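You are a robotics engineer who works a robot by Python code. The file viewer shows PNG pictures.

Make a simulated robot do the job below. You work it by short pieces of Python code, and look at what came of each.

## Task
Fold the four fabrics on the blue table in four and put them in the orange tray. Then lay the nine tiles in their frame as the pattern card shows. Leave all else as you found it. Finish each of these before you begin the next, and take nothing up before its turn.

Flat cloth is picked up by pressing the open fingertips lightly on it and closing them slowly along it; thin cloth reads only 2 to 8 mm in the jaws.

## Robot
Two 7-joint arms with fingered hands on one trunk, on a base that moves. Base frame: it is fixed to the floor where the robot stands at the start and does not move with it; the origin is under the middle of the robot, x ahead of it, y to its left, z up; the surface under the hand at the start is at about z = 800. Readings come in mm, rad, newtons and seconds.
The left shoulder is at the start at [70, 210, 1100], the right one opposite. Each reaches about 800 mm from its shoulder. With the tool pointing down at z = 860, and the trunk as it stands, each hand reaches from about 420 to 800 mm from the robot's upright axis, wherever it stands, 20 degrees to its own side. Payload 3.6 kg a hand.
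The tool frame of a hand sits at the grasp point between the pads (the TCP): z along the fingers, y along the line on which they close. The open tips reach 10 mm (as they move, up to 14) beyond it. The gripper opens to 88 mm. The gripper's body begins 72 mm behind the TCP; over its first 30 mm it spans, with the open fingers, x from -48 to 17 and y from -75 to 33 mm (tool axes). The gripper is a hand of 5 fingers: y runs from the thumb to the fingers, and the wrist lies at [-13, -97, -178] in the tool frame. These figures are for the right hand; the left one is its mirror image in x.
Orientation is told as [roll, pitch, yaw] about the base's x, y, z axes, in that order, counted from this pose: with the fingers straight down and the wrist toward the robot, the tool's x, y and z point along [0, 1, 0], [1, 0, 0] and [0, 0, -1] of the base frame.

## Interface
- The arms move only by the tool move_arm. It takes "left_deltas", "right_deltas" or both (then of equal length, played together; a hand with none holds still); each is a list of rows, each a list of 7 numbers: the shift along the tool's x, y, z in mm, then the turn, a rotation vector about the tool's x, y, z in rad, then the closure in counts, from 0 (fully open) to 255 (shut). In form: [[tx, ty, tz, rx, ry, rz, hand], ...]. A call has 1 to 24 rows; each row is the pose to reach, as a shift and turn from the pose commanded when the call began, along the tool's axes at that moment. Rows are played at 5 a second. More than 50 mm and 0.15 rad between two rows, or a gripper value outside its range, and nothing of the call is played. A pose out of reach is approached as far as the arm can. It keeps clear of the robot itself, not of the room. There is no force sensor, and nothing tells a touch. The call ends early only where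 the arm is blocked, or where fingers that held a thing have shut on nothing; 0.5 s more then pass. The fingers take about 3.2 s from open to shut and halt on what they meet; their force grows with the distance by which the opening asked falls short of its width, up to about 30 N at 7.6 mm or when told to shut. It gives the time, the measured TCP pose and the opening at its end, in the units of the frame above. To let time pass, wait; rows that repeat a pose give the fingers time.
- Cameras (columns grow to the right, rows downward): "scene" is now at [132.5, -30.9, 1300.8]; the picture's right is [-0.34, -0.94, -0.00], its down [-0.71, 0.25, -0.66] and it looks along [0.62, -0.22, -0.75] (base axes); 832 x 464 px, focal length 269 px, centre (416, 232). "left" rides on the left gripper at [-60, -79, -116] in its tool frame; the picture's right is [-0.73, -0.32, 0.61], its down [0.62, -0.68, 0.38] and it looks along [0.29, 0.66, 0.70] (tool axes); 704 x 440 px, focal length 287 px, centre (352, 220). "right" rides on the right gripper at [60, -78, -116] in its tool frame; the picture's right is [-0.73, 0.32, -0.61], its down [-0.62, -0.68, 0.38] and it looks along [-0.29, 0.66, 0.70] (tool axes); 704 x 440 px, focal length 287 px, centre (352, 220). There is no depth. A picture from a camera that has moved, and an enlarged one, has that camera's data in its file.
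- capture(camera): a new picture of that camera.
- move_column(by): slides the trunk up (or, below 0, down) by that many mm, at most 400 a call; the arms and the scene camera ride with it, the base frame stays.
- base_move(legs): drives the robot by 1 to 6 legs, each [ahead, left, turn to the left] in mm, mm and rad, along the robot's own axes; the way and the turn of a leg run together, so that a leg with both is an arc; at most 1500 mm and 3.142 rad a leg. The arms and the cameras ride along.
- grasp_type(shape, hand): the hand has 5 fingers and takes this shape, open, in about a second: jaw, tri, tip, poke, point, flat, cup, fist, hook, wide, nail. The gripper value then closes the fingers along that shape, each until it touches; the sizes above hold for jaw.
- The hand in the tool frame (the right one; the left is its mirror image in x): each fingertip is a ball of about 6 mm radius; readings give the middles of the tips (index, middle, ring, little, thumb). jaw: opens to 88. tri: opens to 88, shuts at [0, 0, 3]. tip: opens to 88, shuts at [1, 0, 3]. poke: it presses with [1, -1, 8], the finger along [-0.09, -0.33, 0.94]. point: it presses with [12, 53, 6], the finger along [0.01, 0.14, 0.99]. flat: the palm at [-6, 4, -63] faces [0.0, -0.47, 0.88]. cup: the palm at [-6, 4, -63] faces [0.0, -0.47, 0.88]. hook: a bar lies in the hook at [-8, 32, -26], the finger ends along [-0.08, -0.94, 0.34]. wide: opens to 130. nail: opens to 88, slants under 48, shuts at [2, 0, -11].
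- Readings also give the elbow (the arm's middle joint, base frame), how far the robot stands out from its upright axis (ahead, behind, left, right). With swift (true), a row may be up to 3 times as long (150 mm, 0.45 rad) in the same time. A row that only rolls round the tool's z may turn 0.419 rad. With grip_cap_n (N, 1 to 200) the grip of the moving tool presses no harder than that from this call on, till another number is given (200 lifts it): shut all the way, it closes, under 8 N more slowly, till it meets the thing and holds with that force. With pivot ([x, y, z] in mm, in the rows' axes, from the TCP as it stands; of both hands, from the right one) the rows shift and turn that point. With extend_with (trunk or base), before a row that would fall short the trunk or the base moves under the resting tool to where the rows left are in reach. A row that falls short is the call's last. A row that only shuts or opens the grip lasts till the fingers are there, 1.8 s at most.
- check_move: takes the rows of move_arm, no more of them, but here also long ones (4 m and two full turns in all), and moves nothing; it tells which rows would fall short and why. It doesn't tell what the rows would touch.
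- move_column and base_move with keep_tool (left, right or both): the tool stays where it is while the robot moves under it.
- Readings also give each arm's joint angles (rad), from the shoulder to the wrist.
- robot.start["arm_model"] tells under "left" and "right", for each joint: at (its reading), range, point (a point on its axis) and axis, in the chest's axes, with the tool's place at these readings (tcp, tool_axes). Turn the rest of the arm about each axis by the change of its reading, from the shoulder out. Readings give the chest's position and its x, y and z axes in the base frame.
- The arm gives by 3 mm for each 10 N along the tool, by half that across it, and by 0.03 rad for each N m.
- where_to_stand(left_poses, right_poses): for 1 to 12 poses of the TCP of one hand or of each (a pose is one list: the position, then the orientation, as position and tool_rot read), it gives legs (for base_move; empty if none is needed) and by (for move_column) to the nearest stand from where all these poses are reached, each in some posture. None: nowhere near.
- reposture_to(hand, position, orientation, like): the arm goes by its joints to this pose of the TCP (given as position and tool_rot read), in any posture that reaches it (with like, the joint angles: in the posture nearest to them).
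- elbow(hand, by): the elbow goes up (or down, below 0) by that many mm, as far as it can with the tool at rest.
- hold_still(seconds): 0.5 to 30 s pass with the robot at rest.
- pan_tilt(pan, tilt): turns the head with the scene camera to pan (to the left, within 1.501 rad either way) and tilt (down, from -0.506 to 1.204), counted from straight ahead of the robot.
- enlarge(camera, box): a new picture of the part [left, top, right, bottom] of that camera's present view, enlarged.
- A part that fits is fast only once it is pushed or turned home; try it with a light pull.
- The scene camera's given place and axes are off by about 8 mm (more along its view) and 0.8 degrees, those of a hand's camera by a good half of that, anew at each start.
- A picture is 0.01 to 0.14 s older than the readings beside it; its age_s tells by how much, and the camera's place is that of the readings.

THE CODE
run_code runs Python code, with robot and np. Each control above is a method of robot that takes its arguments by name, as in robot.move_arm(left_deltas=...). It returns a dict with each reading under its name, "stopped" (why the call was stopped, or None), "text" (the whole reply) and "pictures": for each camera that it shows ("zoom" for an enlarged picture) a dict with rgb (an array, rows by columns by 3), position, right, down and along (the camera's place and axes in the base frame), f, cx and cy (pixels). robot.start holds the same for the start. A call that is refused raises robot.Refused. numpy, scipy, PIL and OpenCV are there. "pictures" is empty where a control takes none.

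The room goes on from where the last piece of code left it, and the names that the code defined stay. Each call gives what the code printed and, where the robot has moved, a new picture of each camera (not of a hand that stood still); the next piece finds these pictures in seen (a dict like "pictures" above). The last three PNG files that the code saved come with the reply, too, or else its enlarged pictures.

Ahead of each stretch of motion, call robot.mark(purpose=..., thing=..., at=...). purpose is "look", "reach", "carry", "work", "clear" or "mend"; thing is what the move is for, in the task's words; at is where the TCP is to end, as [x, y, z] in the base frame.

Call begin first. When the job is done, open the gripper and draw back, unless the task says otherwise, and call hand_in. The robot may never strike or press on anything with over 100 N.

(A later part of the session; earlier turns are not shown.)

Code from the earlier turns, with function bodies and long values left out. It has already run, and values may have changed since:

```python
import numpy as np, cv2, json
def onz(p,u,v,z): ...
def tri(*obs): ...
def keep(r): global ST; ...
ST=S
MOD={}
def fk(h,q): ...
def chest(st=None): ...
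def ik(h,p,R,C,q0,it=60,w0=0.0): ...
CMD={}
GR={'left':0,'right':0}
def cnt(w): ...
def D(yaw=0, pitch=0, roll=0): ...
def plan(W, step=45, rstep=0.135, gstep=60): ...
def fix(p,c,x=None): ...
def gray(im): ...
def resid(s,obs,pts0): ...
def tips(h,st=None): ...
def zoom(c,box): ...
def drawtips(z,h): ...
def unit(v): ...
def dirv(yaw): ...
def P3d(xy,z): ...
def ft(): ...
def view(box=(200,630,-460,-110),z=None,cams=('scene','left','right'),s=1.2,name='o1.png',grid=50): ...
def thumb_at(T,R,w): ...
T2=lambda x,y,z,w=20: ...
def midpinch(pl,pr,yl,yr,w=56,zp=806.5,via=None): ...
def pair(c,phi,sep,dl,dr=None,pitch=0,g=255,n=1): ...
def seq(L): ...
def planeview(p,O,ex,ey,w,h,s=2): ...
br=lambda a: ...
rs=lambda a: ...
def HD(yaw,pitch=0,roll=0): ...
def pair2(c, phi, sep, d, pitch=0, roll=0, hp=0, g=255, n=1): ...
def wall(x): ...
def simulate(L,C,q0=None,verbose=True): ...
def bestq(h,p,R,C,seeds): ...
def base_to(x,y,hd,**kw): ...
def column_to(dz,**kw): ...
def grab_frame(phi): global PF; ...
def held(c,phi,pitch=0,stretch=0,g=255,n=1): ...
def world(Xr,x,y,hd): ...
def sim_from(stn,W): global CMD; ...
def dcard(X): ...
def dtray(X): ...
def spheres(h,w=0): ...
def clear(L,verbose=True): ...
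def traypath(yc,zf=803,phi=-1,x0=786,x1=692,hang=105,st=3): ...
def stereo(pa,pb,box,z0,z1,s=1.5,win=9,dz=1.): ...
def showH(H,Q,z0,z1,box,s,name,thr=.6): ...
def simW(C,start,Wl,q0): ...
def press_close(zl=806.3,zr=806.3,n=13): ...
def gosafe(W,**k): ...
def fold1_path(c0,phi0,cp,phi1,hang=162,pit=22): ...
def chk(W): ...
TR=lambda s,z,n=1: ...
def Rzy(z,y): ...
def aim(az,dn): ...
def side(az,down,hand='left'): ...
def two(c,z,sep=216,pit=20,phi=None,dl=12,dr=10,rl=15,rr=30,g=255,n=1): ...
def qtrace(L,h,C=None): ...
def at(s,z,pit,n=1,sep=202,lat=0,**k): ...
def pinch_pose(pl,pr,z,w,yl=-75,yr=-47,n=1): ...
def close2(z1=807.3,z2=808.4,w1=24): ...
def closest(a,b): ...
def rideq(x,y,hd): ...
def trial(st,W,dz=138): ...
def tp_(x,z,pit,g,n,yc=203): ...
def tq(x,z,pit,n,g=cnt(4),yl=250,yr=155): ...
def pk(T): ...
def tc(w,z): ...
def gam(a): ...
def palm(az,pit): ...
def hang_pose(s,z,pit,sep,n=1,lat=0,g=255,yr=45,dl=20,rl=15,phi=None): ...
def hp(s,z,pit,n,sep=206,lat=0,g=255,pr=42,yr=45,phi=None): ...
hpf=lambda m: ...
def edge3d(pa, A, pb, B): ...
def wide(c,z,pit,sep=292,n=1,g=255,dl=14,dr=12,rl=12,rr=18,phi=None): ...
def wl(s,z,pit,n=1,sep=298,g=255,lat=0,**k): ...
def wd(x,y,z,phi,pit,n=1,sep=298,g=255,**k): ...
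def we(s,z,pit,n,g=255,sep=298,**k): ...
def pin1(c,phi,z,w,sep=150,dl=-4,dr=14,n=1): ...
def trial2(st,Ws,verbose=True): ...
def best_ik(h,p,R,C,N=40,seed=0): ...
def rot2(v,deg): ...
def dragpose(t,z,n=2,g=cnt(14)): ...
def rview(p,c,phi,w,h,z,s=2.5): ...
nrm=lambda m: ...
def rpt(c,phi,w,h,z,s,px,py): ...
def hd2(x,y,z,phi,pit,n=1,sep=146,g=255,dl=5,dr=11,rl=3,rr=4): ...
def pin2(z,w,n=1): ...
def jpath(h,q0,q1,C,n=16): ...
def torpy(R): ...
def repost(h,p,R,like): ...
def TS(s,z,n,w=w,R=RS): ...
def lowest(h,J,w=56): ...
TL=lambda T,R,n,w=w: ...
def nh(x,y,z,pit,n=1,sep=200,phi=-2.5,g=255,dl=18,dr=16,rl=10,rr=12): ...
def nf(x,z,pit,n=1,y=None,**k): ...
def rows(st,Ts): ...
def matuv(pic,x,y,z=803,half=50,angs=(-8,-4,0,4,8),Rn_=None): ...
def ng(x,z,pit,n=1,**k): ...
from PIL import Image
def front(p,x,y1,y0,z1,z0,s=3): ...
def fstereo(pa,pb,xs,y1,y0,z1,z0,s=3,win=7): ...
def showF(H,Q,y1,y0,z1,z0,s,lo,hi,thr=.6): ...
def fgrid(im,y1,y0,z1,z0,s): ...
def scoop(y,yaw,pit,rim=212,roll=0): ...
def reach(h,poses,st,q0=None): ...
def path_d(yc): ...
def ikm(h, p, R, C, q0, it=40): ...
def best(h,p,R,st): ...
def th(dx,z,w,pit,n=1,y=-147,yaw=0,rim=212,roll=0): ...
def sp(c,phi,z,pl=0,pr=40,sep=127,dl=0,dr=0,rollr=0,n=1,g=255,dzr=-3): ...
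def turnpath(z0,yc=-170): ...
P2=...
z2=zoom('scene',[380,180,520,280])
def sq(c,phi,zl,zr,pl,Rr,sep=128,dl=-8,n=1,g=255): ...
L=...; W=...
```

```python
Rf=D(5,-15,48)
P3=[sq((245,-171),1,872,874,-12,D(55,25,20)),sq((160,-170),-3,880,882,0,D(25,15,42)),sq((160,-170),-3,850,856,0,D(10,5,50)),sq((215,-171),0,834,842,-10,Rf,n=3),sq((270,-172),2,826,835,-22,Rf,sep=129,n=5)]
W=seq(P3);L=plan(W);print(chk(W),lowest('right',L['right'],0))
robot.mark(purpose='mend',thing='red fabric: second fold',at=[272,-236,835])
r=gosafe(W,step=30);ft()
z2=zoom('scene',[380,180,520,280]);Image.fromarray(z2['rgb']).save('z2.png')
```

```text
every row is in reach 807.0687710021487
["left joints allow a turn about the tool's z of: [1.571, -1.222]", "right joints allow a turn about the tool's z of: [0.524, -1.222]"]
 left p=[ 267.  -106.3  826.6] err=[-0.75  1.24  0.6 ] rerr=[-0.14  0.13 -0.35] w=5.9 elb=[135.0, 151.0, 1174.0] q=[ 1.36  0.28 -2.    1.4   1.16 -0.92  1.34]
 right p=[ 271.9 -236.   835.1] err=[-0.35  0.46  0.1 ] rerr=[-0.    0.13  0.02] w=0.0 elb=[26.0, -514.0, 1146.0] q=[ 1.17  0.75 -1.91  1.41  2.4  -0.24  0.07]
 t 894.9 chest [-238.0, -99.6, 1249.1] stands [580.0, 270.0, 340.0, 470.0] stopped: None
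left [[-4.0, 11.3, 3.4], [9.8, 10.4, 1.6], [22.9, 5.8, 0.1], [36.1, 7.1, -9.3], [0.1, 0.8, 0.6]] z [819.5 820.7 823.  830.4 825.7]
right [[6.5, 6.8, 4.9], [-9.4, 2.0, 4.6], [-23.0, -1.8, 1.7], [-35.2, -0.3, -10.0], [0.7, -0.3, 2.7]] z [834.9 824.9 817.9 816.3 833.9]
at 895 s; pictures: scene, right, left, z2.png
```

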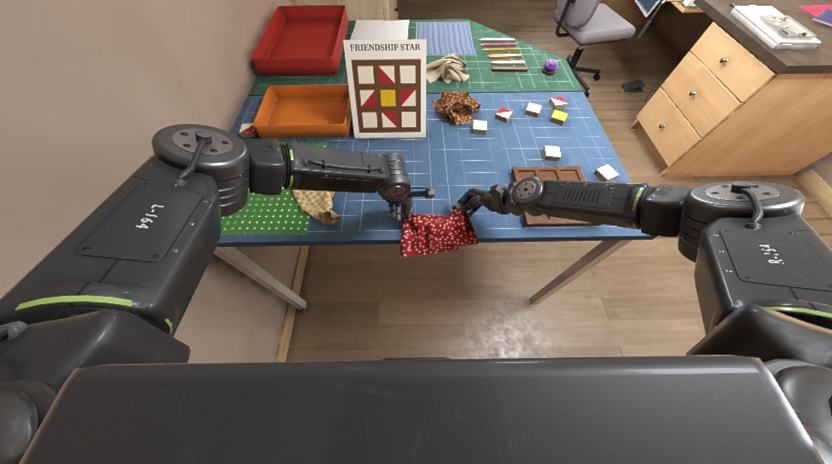

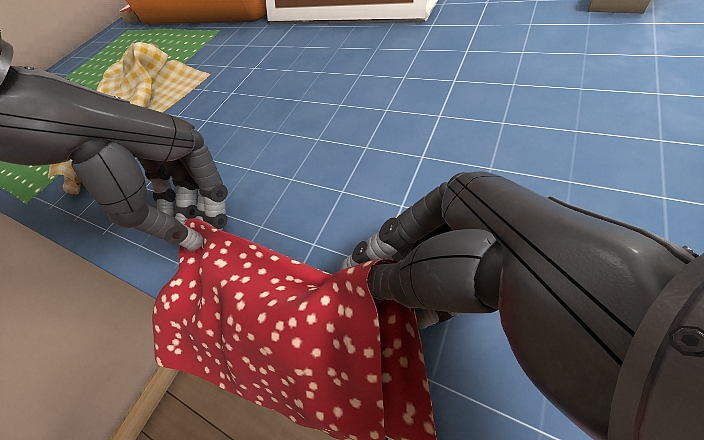

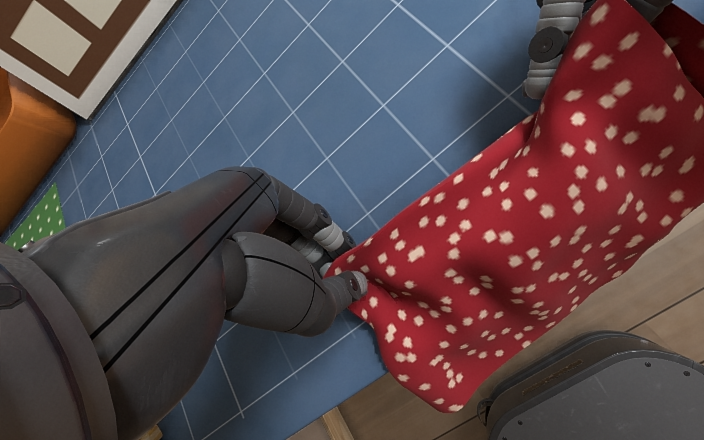

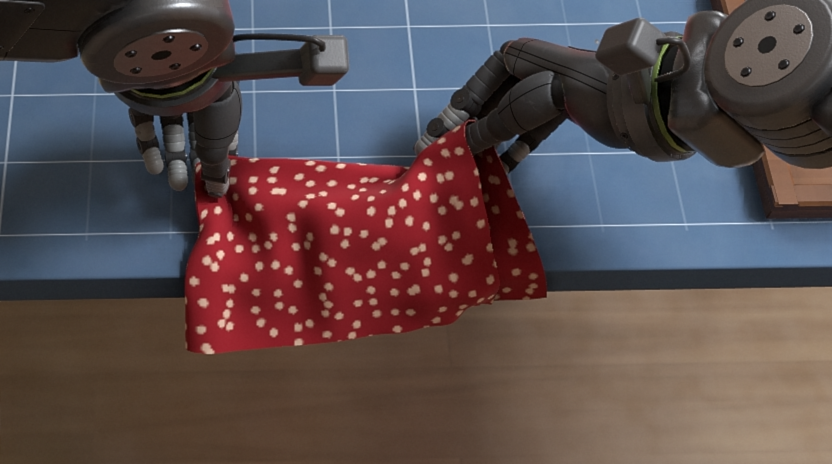

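```python
robot.mark(purpose='work',thing='red fabric: second fold',at=[288,-108,820])
pl=CMD['left'];pr=CMD['right']
W={'left':[((288,-108.5,820),D(-8,-24,-4),255,4)],'right':[((272,-236,832),D(5,-15,42),255,4)]}
r=gosafe(W,quiet=True)
robot.mark(purpose='clear',thing='red fabric',at=[262,-320,840])
W={'right':[((270,-237,832),None,cnt(22),4),((268,-275,832),None,cnt(22),3),((262,-320,842),None,cnt(26),2)]}
print(chk(W),lowest('right',plan(W)['right'],22))
r=gosafe(W);ft()
z2=zoom('scene',[380,180,520,280]);Image.fromarray(z2['rgb']).save('z2.png')
```

```text
["left joints allow a turn about the tool's z of: [1.222, -1.047]", "right joints allow a turn about the tool's z of: [0.175, -1.222]"]
every row is in reach 803.5810056160749
["right joints allow a turn about the tool's z of: [1.92, -1.047]"]
 right p=[ 261.7 -320.5  842.3] err=[-0.3 -0.5  0.3] rerr=[ 0.07 -0.03 -0.06] w=27.2 elb=[-2.0, -548.0, 1169.0] q=[ 1.22  0.91 -1.93  1.42  2.38 -0.36 -0.02]
 t 899.8 chest [-238.0, -99.8, 1250.4] stands [590.0, 270.0, 330.0, 510.0] stopped: None
left [[-4.0, 11.3, 3.4], [9.8, 10.4, 1.6], [22.9, 5.8, 0.1], [36.1, 7.1, -9.3], [0.1, 0.8, 0.6]] z [813.9 815.  817.5 824.7 820.4]
right [[4.7, 19.8, 2.6], [-9.1, 19.0, 3.4], [-22.9, 19.8, -0.3], [-36.3, 20.5, -9.8], [0.3, -18.7, 1.5]] z [838.3 829.1 822.6 820.6 846.3]
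at 900 s; pictures: scene, right, left, z2.png
```

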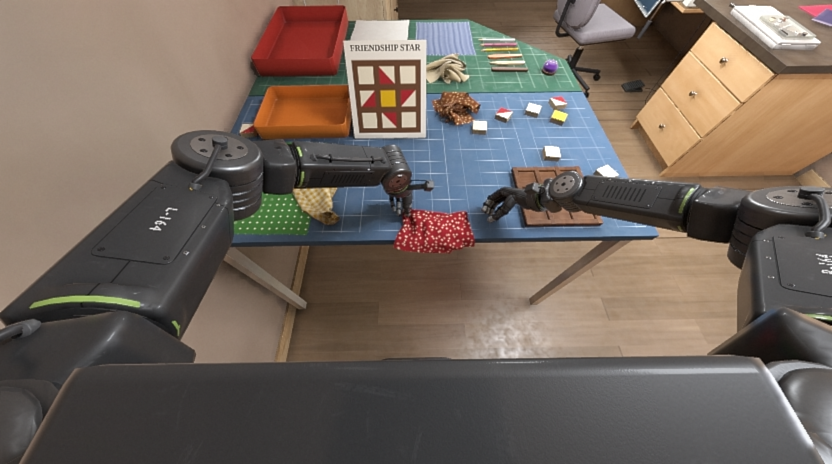

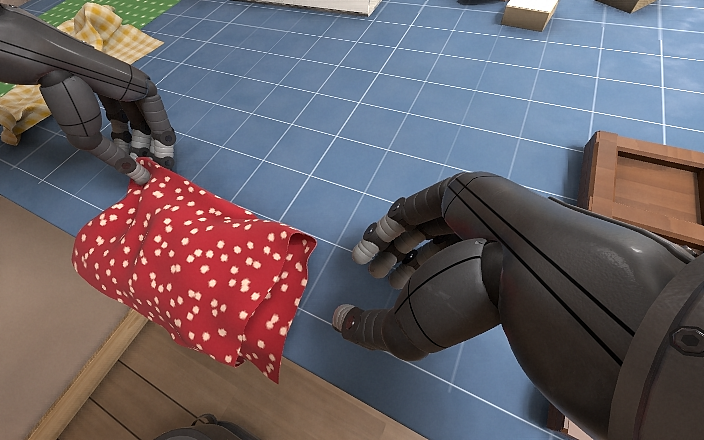

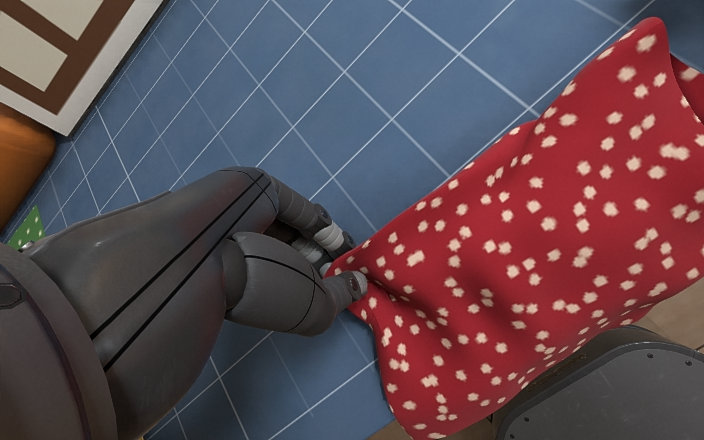

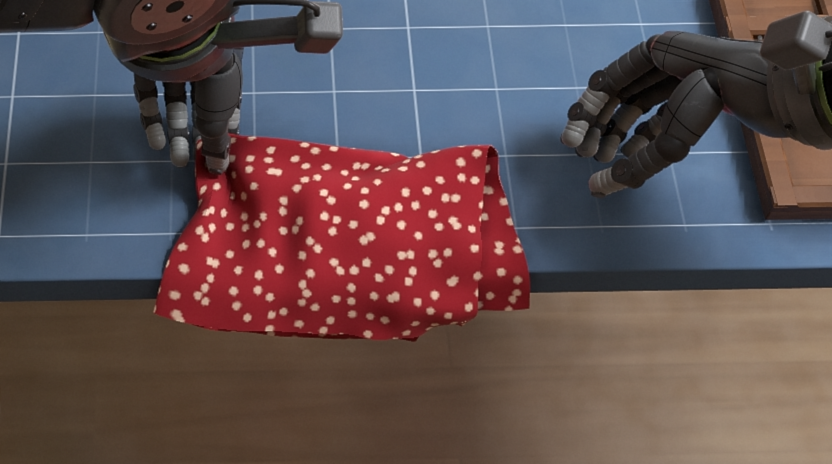

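```python
def rimx(y): return float(np.interp(y,[-418,-230,12],[203,210,222]))
def th2(h,y,dx,z,w,pit,n=1,toe=20,up=0,roll=0):
    s=-1 if h=='left' else 1;R=D(-3+s*toe,pit,s*roll)
    return (thumb_at(np.array([rimx(y)+dx,y,z+up]),R,w),R,cnt(w),n)
def sc2(yl,yr,*a,**k): return {'left':th2('left',yl,*a,**k),'right':th2('right',yr,*a,**k)}
S0=sc2(-112,-230,-45,745,70,85,up=90)
pl=CMD['left']
W={'left':[(pl[0],pl[1],cnt(22),4),((296,-106,862),D(-8,-15,-4),cnt(30),2),((220,-95,900),D(-15,30,-4),cnt(50)),S0['left']],
   'right':[((245,-320,860),D(8,-5,40),cnt(30),4),((215,-305,880),D(12,15,30),cnt(40),2),((175,-270,890),D(16,48,14),cnt(55)),S0['right']]}
L=plan(W);simulate(L,chest());clear(L);print(chk(W),len(L['left']))
```

```text
left err 0.0 margin 0.03 wall 193 q [ 0.28  0.4  -1.44  1.35 -2.03 -1.38  2.4 ] elbow end [-70. 195. 968.]
right err 0.0 margin 0.03 wall 731 q [ 0.19  0.63 -1.31  1.44  1.04  1.38 -0.56] elbow end [-132. -473.  993.]
{'left': {'card': 273, 'tray': 317, 'wall': 465}, 'right': {'card': 346, 'tray': 519, 'wall': 687}, 'hands': 49}
every row is in reach 21
at 900 s; pictures: scene
```

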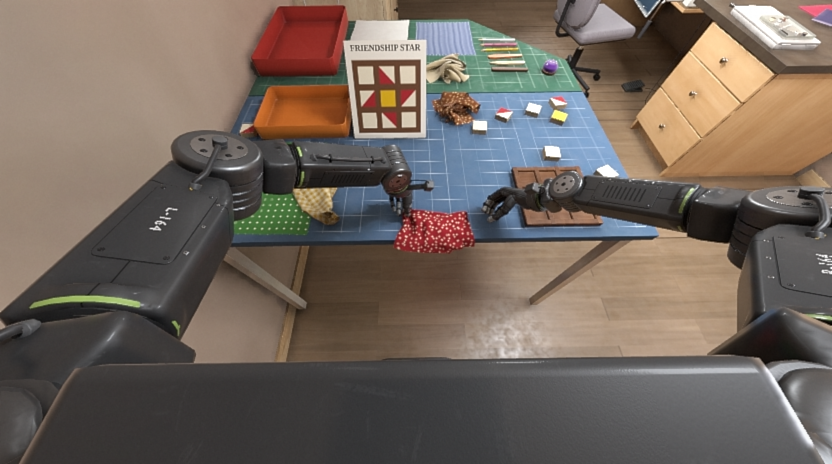

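```python
robot.mark(purpose='clear',thing='red fabric',at=[290,-100,885])
W={'left':[(pl[0],pl[1],cnt(24),4),((294,-105,850),D(-8,-18,-4),cnt(30),2),((280,-95,890),D(-10,-5,-4),cnt(50),2)],
   'right':[((250,-320,860),D(8,-8,40),cnt(34),4),((230,-320,875),D(10,0,36),cnt(42),2),((210,-320,890),D(12,10,30),cnt(55),2)]}
r=gosafe(W)
z2=zoom('scene',[380,180,520,280]);Image.fromarray(z2['rgb']).save('z2.png')
C=chest();QN={}
for h in ('left','right'):
    q,e,pts=ikm(h,*S0[h][:2],C,[-0.2,0.15,-0.3,1.3,0,1.0,0]);QN[h]=q
    J=jpath(h,np.array(ST[h+'_joint angles']),q,C)
    print(h,q.round(2),round(e,1),'lowest',round(lowest(h,J)),np.array([j[0] for j in J])[::2].round().tolist());clear({h:J})
```

```text
["left joints allow a turn about the tool's z of: [0.698, -1.745]", "right joints allow a turn about the tool's z of: [0.0, 0.0]"]
 left p=[279.5 -94.7 891.1] err=[-0.5  0.3  1.1] rerr=[ 0.09  0.21 -0.09] w=48.9 elb=[132.0, 195.0, 1211.0] q=[ 1.48  0.43 -2.02  1.73  0.76 -0.96  1.6 ]
 right p=[ 209.2 -318.8  889.9] err=[-0.8  1.2 -0.1] rerr=[0.08 0.28 0.27] w=53.0 elb=[-48.0, -587.0, 1220.0] q=[ 1.49  1.12 -2.29  1.91  2.13  0.16 -0.17]
 t 902.6 chest [-238.5, -99.8, 1250.3] stands [580.0, 270.0, 380.0, 550.0] stopped: None
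left [-0.16  0.15 -0.66  1.35  0.34  1.04 -0.34] 0.0 lowest 740 [[279.0, -94.0, 892.0], [234.0, -186.0, 879.0], [199.0, -255.0, 891.0], [183.0, -295.0, 914.0], [184.0, -304.0, 935.0], [196.0, -281.0, 941.0], [203.0, -229.0, 927.0], [189.0, -155.0, 895.0]]
{'left': {'card': 304, 'tray': 334, 'wall': 473}}
right [-0.26  0.29 -0.45  1.44  0.25  1.05 -0.09] 0.0 lowest 740 [[208.0, -318.0, 891.0], [236.0, -258.0, 897.0], [252.0, -197.0, 912.0], [258.0, -152.0, 934.0], [258.0, -133.0, 953.0], [251.0, -141.0, 958.0], [233.0, -170.0, 941.0], [195.0, -209.0, 902.0]]
{'right': {'card': 336, 'tray': 414, 'wall': 608}}
at 903 s; pictures: scene, right, left, z2.png
```

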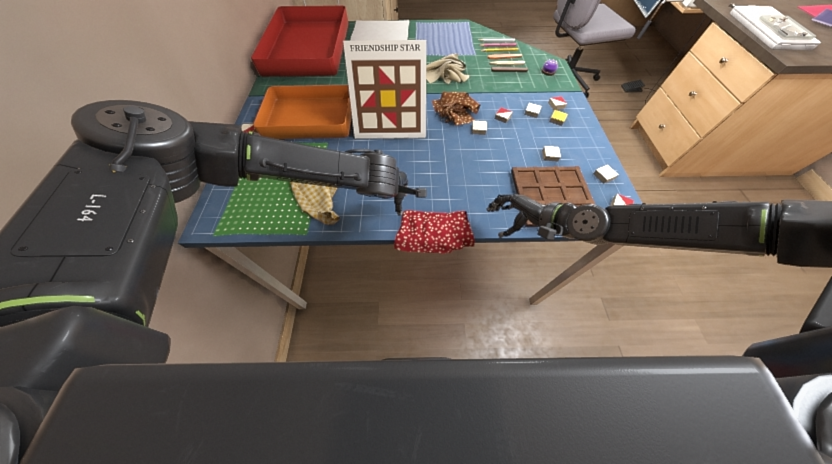

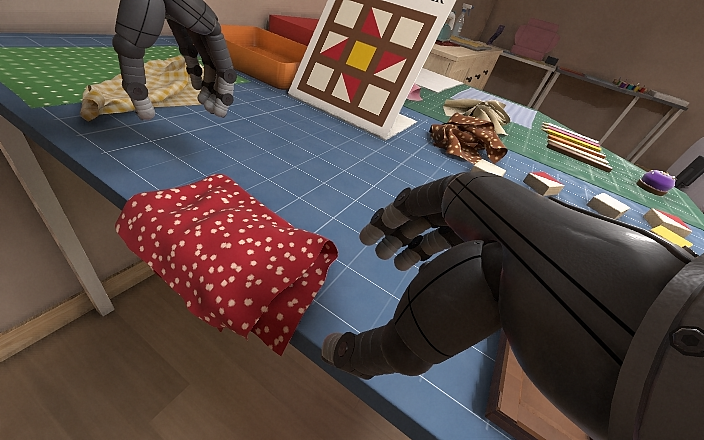

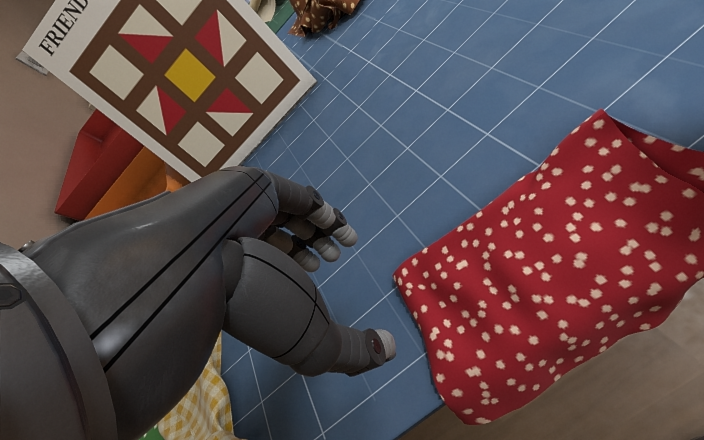

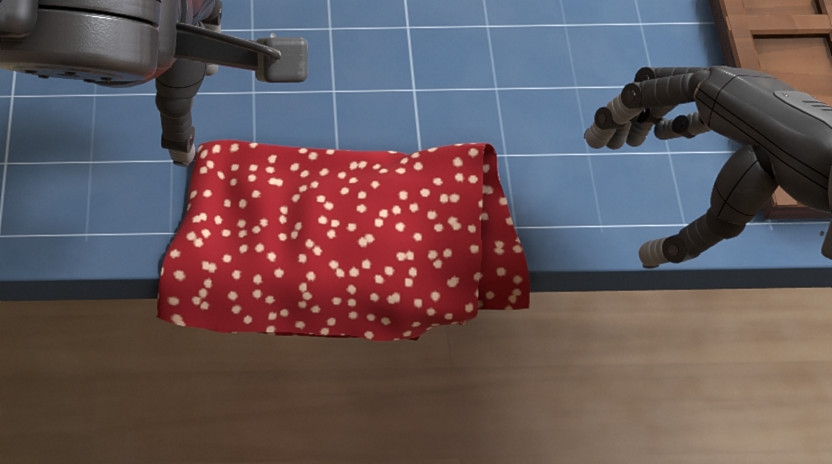

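```python
def nullto(h,dz,C=None,q=None,pr=None):
    C=C or chest();q=np.array(ST[h+'_joint angles'] if q is None else q);p,R=pr or CMD[h];m=MOD[h]['rng']
    q,e,pts=ik(h,p,R,C,q);z0=pts[3][2]
    for k in range(300):
        t,Rt,P_,axs=fk(h,q);J=np.vstack([np.cross(axs,t-P_).T/300,axs.T]);n=np.linalg.svd(J)[2][-1]
        za=fk(h,q+n*.01)[2][3][2]-P_[3][2];n=n*np.sign(za)*np.sign(dz)
        q2,e,pts=ik(h,p,R,C,q+n*.03,it=5)
        if e>1 or np.minimum(q2-m[:,0],m[:,1]-q2).min()<.035 or abs(za)<1e-3: break
        q=q2
        if abs(pts[3][2]-z0)>=abs(dz):break
    return q,pts[3]
W={'left':[((220,-90,900),D(-15,30,-4),cnt(55)),S0['left']],'right':[((180,-275,890),D(16,48,14),cnt(60)),S0['right']]}
L=plan(W)
for d in (-100,-160,-220):
    q0={}
    for h in('left','right'):
        q0[h],el=nullto(h,d);print(d,h,q0[h].round(2),el.round())
    simulate(L,chest(),q0)
```

```text
-100 left [ 1.04  0.49 -1.45  1.71  0.59 -1.21  1.23] [  94.  213. 1108.]
-100 right [ 1.25  1.18 -1.98  1.89  2.82  0.07 -0.95] [ -67. -592. 1195.]
left err 0.0 margin 0.03 wall 170 q [ 0.28  0.4  -1.44  1.35 -2.03 -1.38  2.4 ] elbow end [-70. 195. 968.]
right err 0.0 margin 0.07 wall 731 q [ 0.14  0.61 -1.21  1.44  0.98  1.34 -0.53] elbow end [-145. -469.  988.]
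-160 left [ 0.76  0.41 -1.09  1.71  0.43 -1.35  0.98] [  56.  195. 1047.]
-160 right [ 1.25  1.18 -1.98  1.89  2.82  0.07 -0.95] [ -67. -592. 1195.]
left err 0.0 margin 0.06 wall 180 q [ 0.24  0.39 -1.37  1.35 -2.08 -1.35  2.42] elbow end [-80. 194. 965.]
right err 0.0 margin 0.07 wall 731 q [ 0.14  0.61 -1.21  1.44  0.98  1.34 -0.53] elbow end [-145. -469.  988.]
-220 left [ 0.7   0.38 -1.01  1.71  0.4  -1.37  0.92] [  45.  186. 1033.]
-220 right [ 1.25  1.18 -1.98  1.89  2.82  0.07 -0.95] [ -67. -592. 1195.]
left err 0.0 margin 0.09 wall 186 q [ 0.19  0.38 -1.29  1.35 -2.14 -1.3   2.44] elbow end [-92. 192. 961.]
right err 0.0 margin 0.07 wall 731 q [ 0.14  0.61 -1.21  1.44  0.98  1.34 -0.53] elbow end [-145. -469.  988.]
at 903 s; pictures: none, as the robot has not moved
```

```python
for yw,ro in [(-30,-4),(-45,-4),(-45,-20),(-60,-4),(-60,-20),(-30,-30)]:
    Wl={'left':[((240,-80,900),D(yw,15,ro),cnt(55)),((195,-90,895),D(yw,55,ro),cnt(60)),S0['left']]}
    o=simulate(plan(Wl),chest(),verbose=False)['left'];print(yw,ro,round(o['err'],1),round(o['margin'],2),o['q'].round(2),o['elb'][-1].round(),len(plan(Wl)['left']))
```

```text
-30 -4 0.0 0.03 [ 0.28  0.4  -1.44  1.35 -2.03 -1.38  2.4 ] [-70. 195. 968.] 15
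-45 -4 0.0 0.11 [ 0.18  0.38 -1.28  1.35 -2.15 -1.3   2.45] [-93. 192. 961.] 18
-45 -20 0.0 0.31 [-0.28 -0.09 -0.3   1.35 -0.18  1.02 -0.01] [-220.   75.  950.] 19
-60 -4 0.0 0.32 [-0.28 -0.08 -0.31  1.35 -0.17  1.02 -0.01] [-220.   76.  950.] 20
-60 -20 0.0 0.09 [ 0.21  0.38 -1.32  1.35  1.03  1.32 -0.71] [-87. 193. 963.] 23
-30 -30 0.0 0.11 [-0.32 -0.29 -0.04  1.35 -0.55  1.1   0.22] [-229.   22.  963.] 19
at 903 s; pictures: none, as the robot has not moved
```

```python
W={'left':[((240,-80,900),D(-45,15,-20),cnt(55)),((195,-90,895),D(-45,55,-20),cnt(60)),S0['left']],
   'right':[((190,-300,892),D(14,32,22),cnt(58)),((175,-270,888),D(16,60,10),cnt(62)),S0['right']]}
L=plan(W);o=simulate(L,chest());clear(L);print(chk(W))
def lowtab(h,J):
    m=999
    for p,R,g in J:
        s=spheres(h,88*(1-g/255));X=s[:,:3]@R.T+p;k=X[:,0]+s[:,3]>195
        if k.any(): m=min(m,(X[k,2]-s[k,3]).min())
    return round(m)
print([lowtab(h,L[h]) for h in L])
if o['left']['q'][5]>0 and o['right']['q'][5]>0:
    robot.mark(purpose='reach',thing='red fabric, its four loose edges',at=[175,-230,785])
    r=gosafe(W)
```

```text
left err 0.0 margin 0.31 wall 120 q [-0.28 -0.09 -0.3   1.35 -0.18  1.02 -0.01] elbow end [-220.   75.  950.]
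right err 0.0 margin 0.03 wall 731 q [ 0.19  0.63 -1.31  1.44  1.04  1.38 -0.56] elbow end [-132. -473.  993.]
{'left': {'card': 306, 'tray': 337, 'wall': 346}, 'right': {'card': 394, 'tray': 543, 'wall': 687}, 'hands': 49}
every row is in reach
[863, 878]
["left joints allow a turn about the tool's z of: [1.745, -0.349]", "right joints allow a turn about the tool's z of: [2.967, -4.712]"]
 left p=[ 170.2 -111.3  877. ] err=[-1.19  0.93  0.89] rerr=[0.08 0.2  0.18] w=69.5 elb=[-220.0, 87.0, 948.0] q=[-0.28 -0.04 -0.36  1.37 -0.1   1.   -0.06]
 right p=[ 165.2 -230.2  876.3] err=[-0.36 -0.37  0.19] rerr=[0.31 0.08 0.21] w=67.7 elb=[-125.0, -477.0, 996.0] q=[ 0.24  0.64 -1.38  1.45  1.09  1.41 -0.58]
 t 907.8 chest [-240.9, -99.5, 1249.7] stands [440.0, 270.0, 270.0, 440.0] stopped: None
at 908 s; pictures: scene, right, left
```

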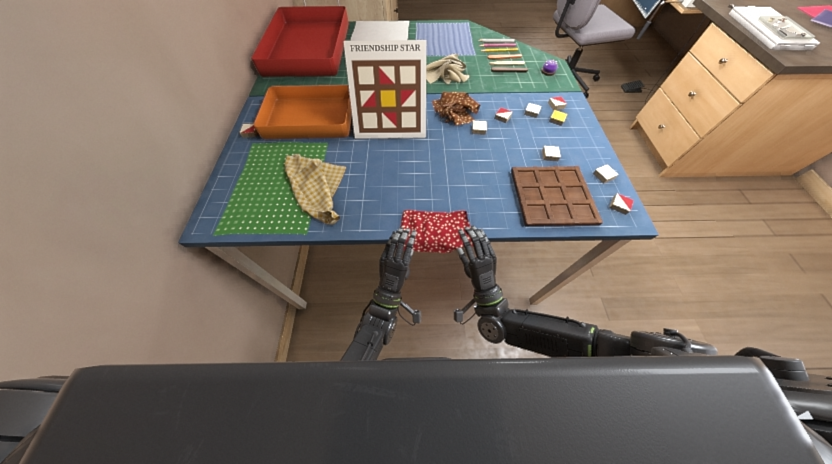

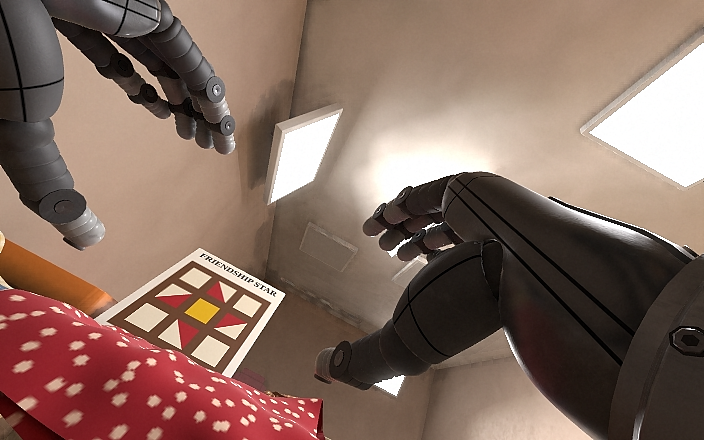

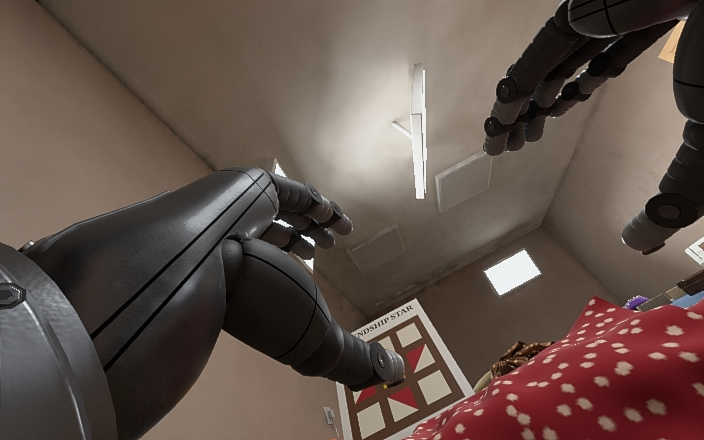

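```python
r=keep(robot.elbow(hand='right',by=-50));print(r['right_joint angles'],r['right_elbow'])
column_to(55)
print(tips('left').round(),tips('right').round())
pL=fix(robot.capture(camera='left')['pictures']['left'],'left');pR=fix(robot.capture(camera='right')['pictures']['right'],'right')
B=(-50,-310,840,730)
H,Q=fstereo(pL,pR,np.arange(160,235,1.),*B)
Image.fromarray(np.vstack([fgrid(gam(front(pL,195,*B)),*B,3),fgrid(gam(front(pR,195,*B)),*B,3),showF(H,Q,*B,3,165,230)])).save('o1.png')
```

```text
[-0.332, 0.082, -0.178, 1.459, -0.147, 1.019, 0.18] [-257.0, -328.0, 951.0]
chest [-241.5, -98.8, 1155.3] None
[[ 173. -119.  822.]
 [ 180. -105.  823.]
 [ 183.  -91.  824.]
 [ 176.  -74.  823.]
 [ 170. -110.  742.]] [[ 169. -223.  824.]
 [ 173. -236.  822.]
 [ 175. -252.  824.]
 [ 166. -268.  827.]
 [ 162. -231.  741.]]
at 911 s; pictures: scene, right, left, o1.png
```

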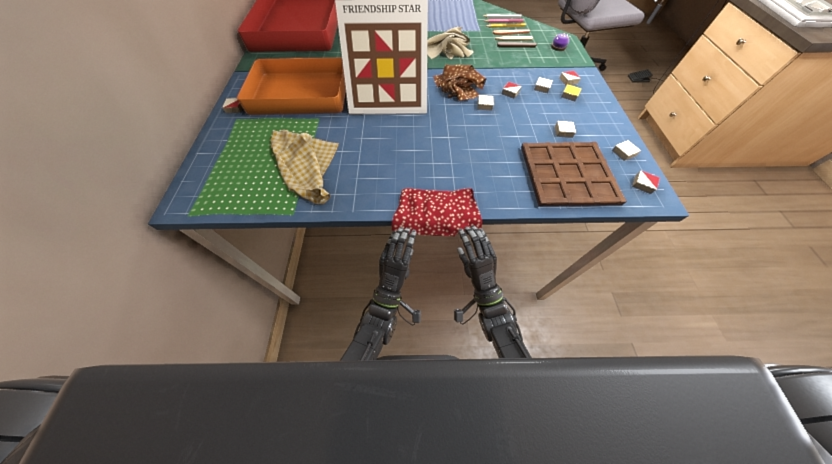

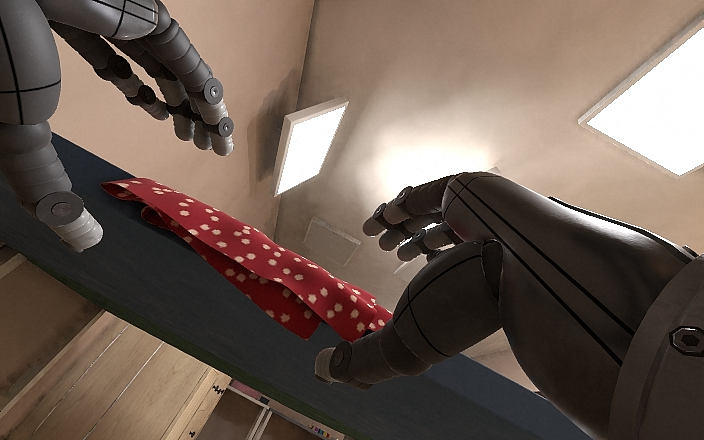

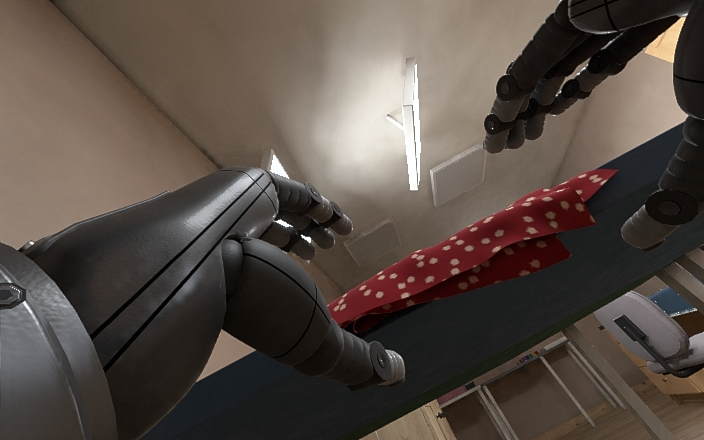

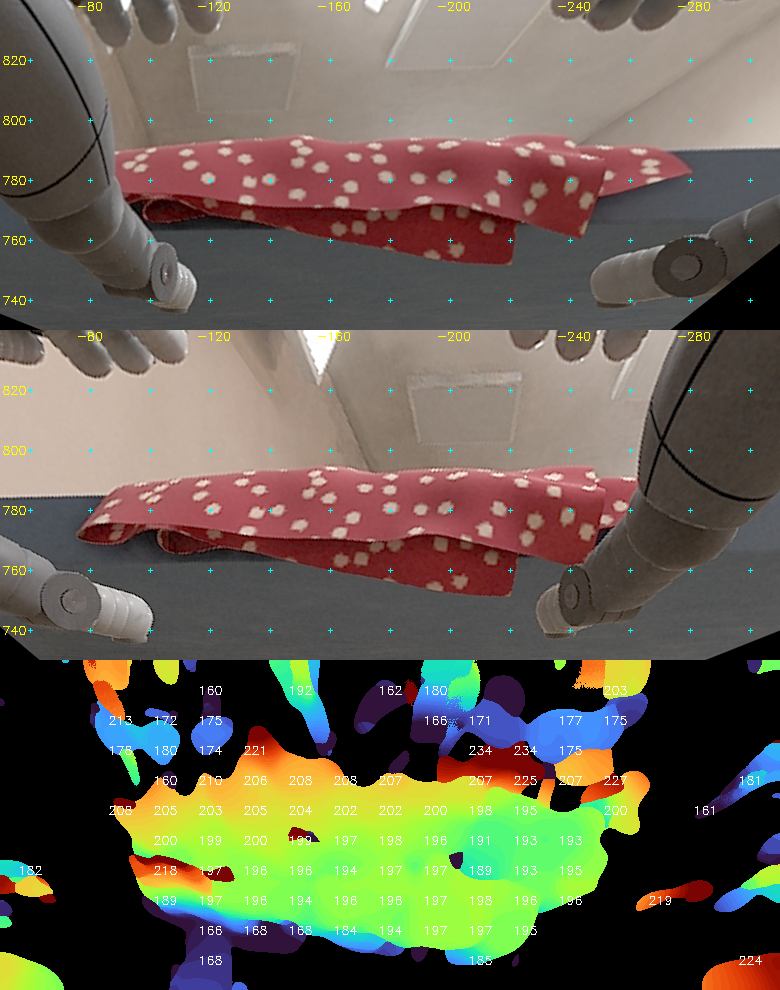

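```python
zl=zoom('left',[320,150,630,345]);zr=zoom('right',[90,160,400,354]);zs=zoom('scene',[385,180,495,242])
Image.fromarray(gam(zl['rgb'])).save('z1.png');Image.fromarray(gam(zr['rgb'])).save('z2.png');Image.fromarray(zs['rgb']).save('z3.png')
```

```text
at 911 s; pictures: z1.png, z2.png, z3.png
```

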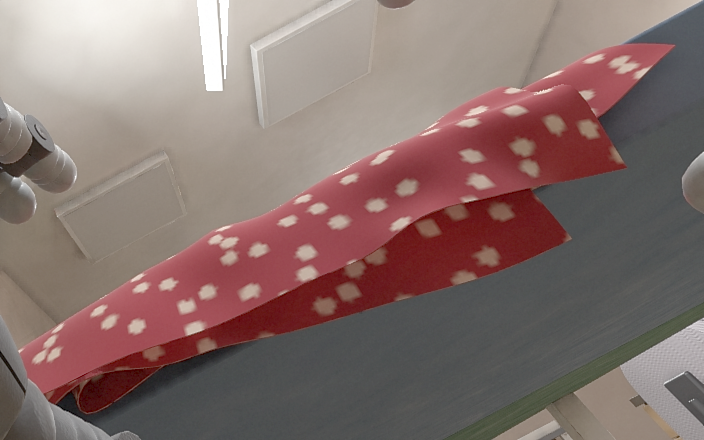

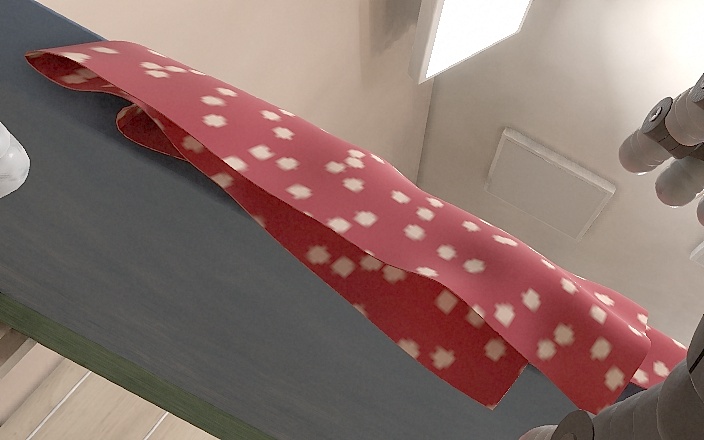

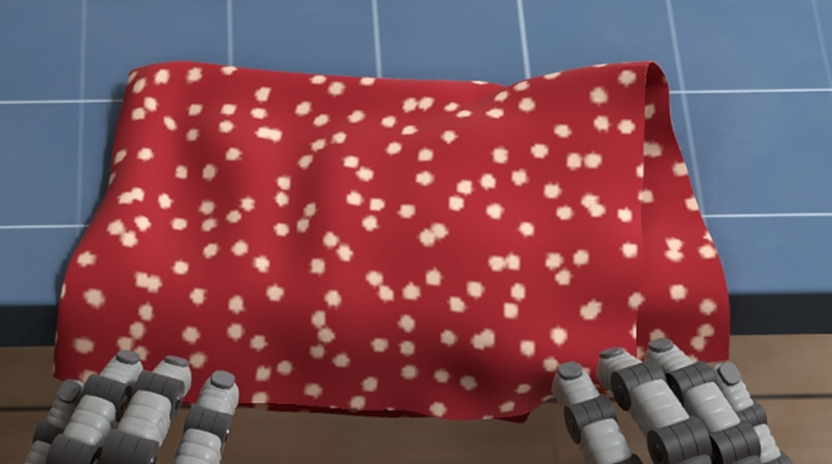

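```python
print('top fold end',tri((zr,25,55),(zs,54,376)))
print('bottom fold end',tri((zr,118,122),(zl,80,405)))
print('inner top corner',tri((zr,492,409),(zl,571,238),(zs,526,423)))
print('outer top corner',tri((zr,598,415),(zl,626,167)))
print('outer bottom corner',tri((zl,674,45),(zs,729,360)))
print('outer hem',tri((zr,428,272),(zl,402,224)),tri((zr,504,314),(zl,481,182)),tri((zr,235,163),(zl,196,328)))
print('fold right top',onz(zs,648,62,828),'fold left',onz(zs,135,68,815))
```

```text
top fold end (array([209.51, -65.49, 775.83]), [0.2, 0.2])
bottom fold end (array([209.13, -96.26, 772.96]), [0.7, 0.7])
inner top corner (array([ 194.86, -220.61,  751.71]), [0.9, 0.4, 1.1])
outer top corner (array([ 196.67, -245.34,  761.99]), [0.9, 0.9])
outer bottom corner (array([ 196.57, -283.4 ,  783.6 ]), [0.9, 0.9])
outer hem (array([ 190.1 , -189.2 ,  771.39]), [0.0, 0.0]) (array([ 189.29, -211.17,  771.41]), [0.1, 0.1]) (array([ 194.82, -132.61,  773.13]), [0.0, 0.0])
fold right top [ 283.9  -264.81  828.  ] fold left [303.64 -97.98 815.  ]
at 911 s; pictures: none, as the robot has not moved
```

```python
robot.mark(purpose='mend',thing='red fabric: square the upper half',at=[176,-210,808])
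y=-209
W={'right':[th2('right',y,-28,732,80,88,3,toe=15),th2('right',y,12,732,80,88,4,toe=15),th2('right',y,8,745,74,88,2,toe=15),th2('right',y,-3,756,66,88,2,toe=15),th2('right',y,-14,764,60,88,2,toe=15),th2('right',y,-25,775,50,86,2,toe=15),th2('right',y,-32,789,40,84,2,toe=15),th2('right',y,-34,800,30,82,2,toe=15)]}
L=plan(W);print(chk(W));clear({'right':L['right'],'left':[(*CMD['left'],GR['left'])]*len(L['right'])})
r=gosafe(W);print(tips('right').round())
zl=zoom('left',[380,100,690,300]);zr=zoom('right',[200,200,460,400])
Image.fromarray(gam(zl['rgb'])).save('z1.png');Image.fromarray(gam(zr['rgb'])).save('z2.png')
```

```text
every row is in reach
{'right': {'card': 377, 'tray': 487, 'wall': 652}, 'left': {'card': 424, 'tray': 470, 'wall': 471}, 'hands': 21}
["right joints allow a turn about the tool's z of: [0.698, -3.142]"]
 right p=[ 177.4 -208.5  820.1] err=[ 0.41  0.51 -1.11] rerr=[-0.39 -0.02  0.06] w=29.2 elb=[-262.0, -344.0, 859.0] q=[-0.34  0.15 -0.35  1.66  0.15  0.81 -0.15]
 t 916.3 chest [-241.4, -98.9, 1155.2] stands [440.0, 270.0, 270.0, 310.0] stopped: None
[[ 183. -203.  840.]
 [ 186. -216.  840.]
 [ 187. -230.  842.]
 [ 179. -245.  844.]
 [ 177. -209.  799.]]
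at 916 s; pictures: scene, right, z1.png, z2.png
```

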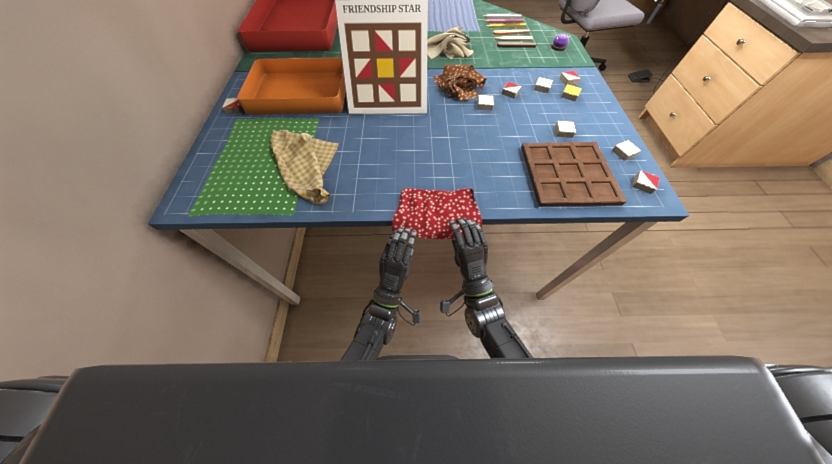

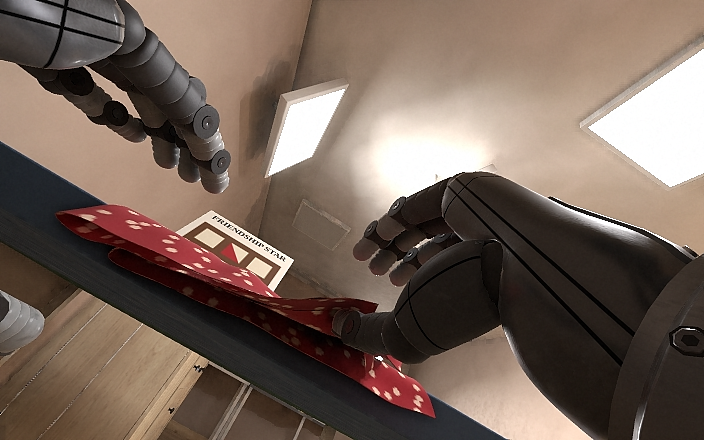

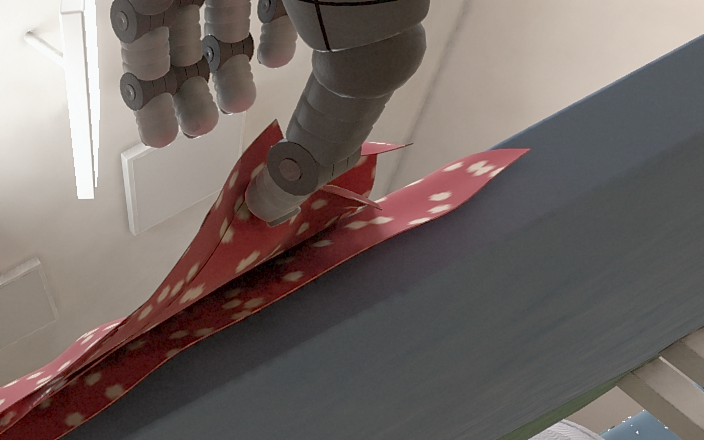

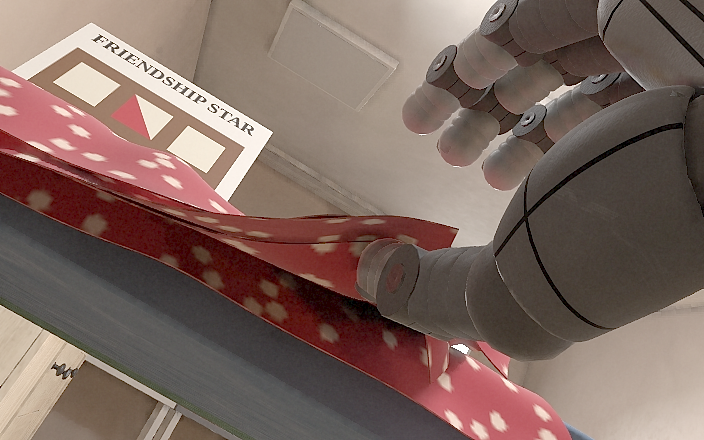

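```python
W={'right':[th2('right',y,-32,804,14,78,3,toe=15),(*th2('right',y,-31,808,0,74,toe=15)[:2],255,4)]}
r=gosafe(W);print(tips('right').round())
zl=zoom('left',[430,110,660,260]);zr=zoom('right',[240,240,460,420]);zs=zoom('scene',[385,180,505,250])
Image.fromarray(gam(zl['rgb'])).save('z1.png');Image.fromarray(gam(zr['rgb'])).save('z2.png');Image.fromarray(zs['rgb']).save('z3.png')
```

```text
["right joints allow a turn about the tool's z of: [0.524, -3.491]"]
 right p=[ 179.2 -209.   813. ] err=[ 0.36  0.26 -1.59] rerr=[-0.03 -0.03 -0.02] w=0.0 elb=[-276.0, -345.0, 863.0] q=[-0.39  0.15 -0.33  1.76  0.17  0.6  -0.16]
 t 918.2 chest [-241.4, -98.9, 1155.2] stands [440.0, 270.0, 270.0, 310.0] stopped: None
[[ 182. -202.  816.]
 [ 187. -218.  815.]
 [ 185. -232.  812.]
 [ 177. -246.  817.]
 [ 181. -209.  804.]]
at 918 s; pictures: scene, right, z1.png, z2.png, z3.png
```

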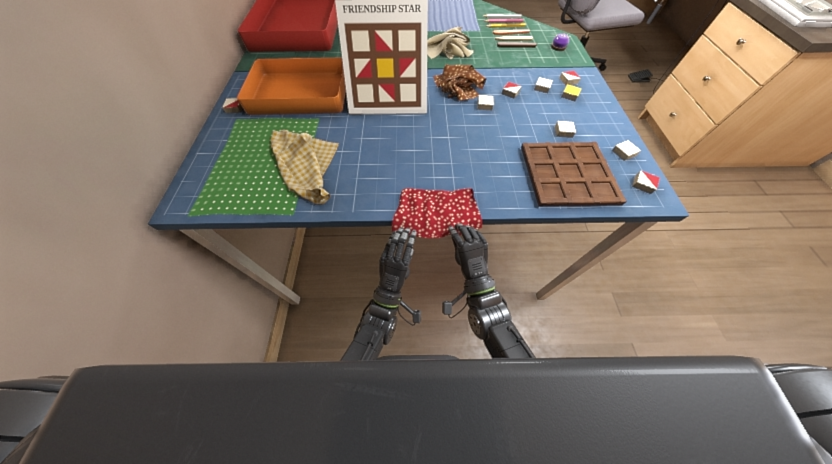

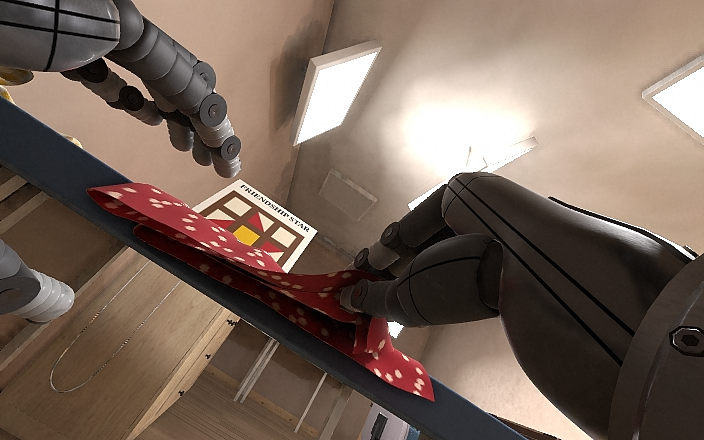

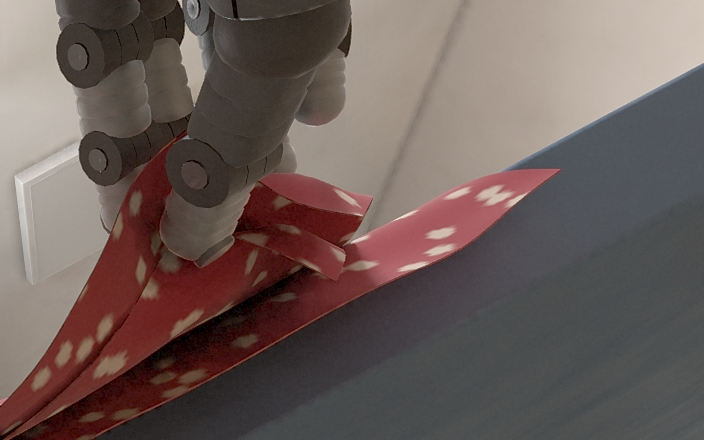

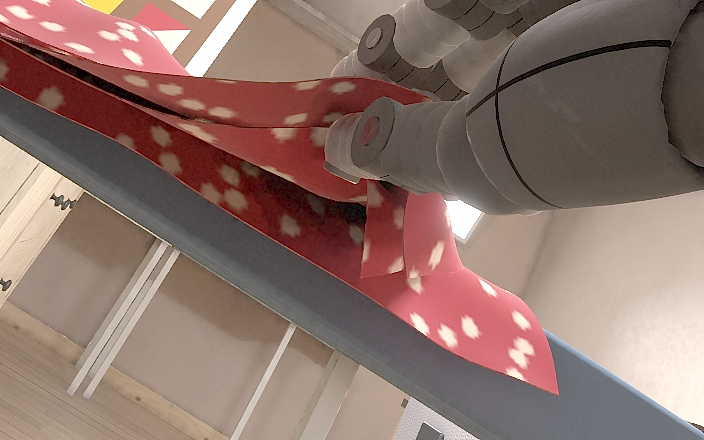

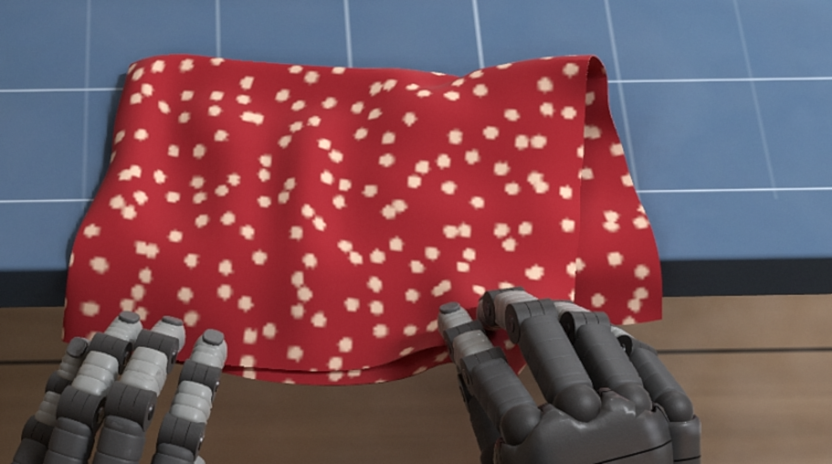

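```python
print('c a',tri((zl,336,279),(zr,361,277)),tri((zl,336,279),(zr,403,271)),tri((zl,345,250),(zr,403,271)),tri((zl,345,250),(zr,361,277)))
print('c b',tri((zl,374,196),(zr,463,270)),tri((zl,363,216),(zr,408,278)),tri((zl,374,196),(zr,408,278)),tri((zl,363,216),(zr,463,270)))
print('outer bottom',tri((zl,559,170),(zr,558,394),(zs,662,320)))
zl2=zoom('left',[470,150,570,220]);zr2=zoom('right',[320,270,420,370])
Image.fromarray(gam(zl2['rgb'])).save('z1.png');Image.fromarray(gam(zr2['rgb'])).save('z2.png')
```

```text
c a (array([ 186.56, -224.25,  781.75]), [0.2, 0.2]) (array([ 210.48, -241.2 ,  791.19]), [0.9, 0.9]) (array([ 191.23, -233.78,  788.22]), [0.1, 0.1]) (array([ 171.78, -219.25,  780.  ]), [0.7, 0.7])
c b (array([ 189.09, -245.74,  795.13]), [0.0, 0.0]) (array([ 173.55, -228.37,  784.98]), [0.4, 0.4]) (array([ 164.06, -224.85,  783.3 ]), [1.1, 1.1]) (array([ 202.25, -251.49,  798.03]), [1.0, 1.0])
outer bottom (array([ 195.54, -283.32,  784.83]), [0.8, 0.5, 1.3])
at 922 s; pictures: z1.png, z2.png
```

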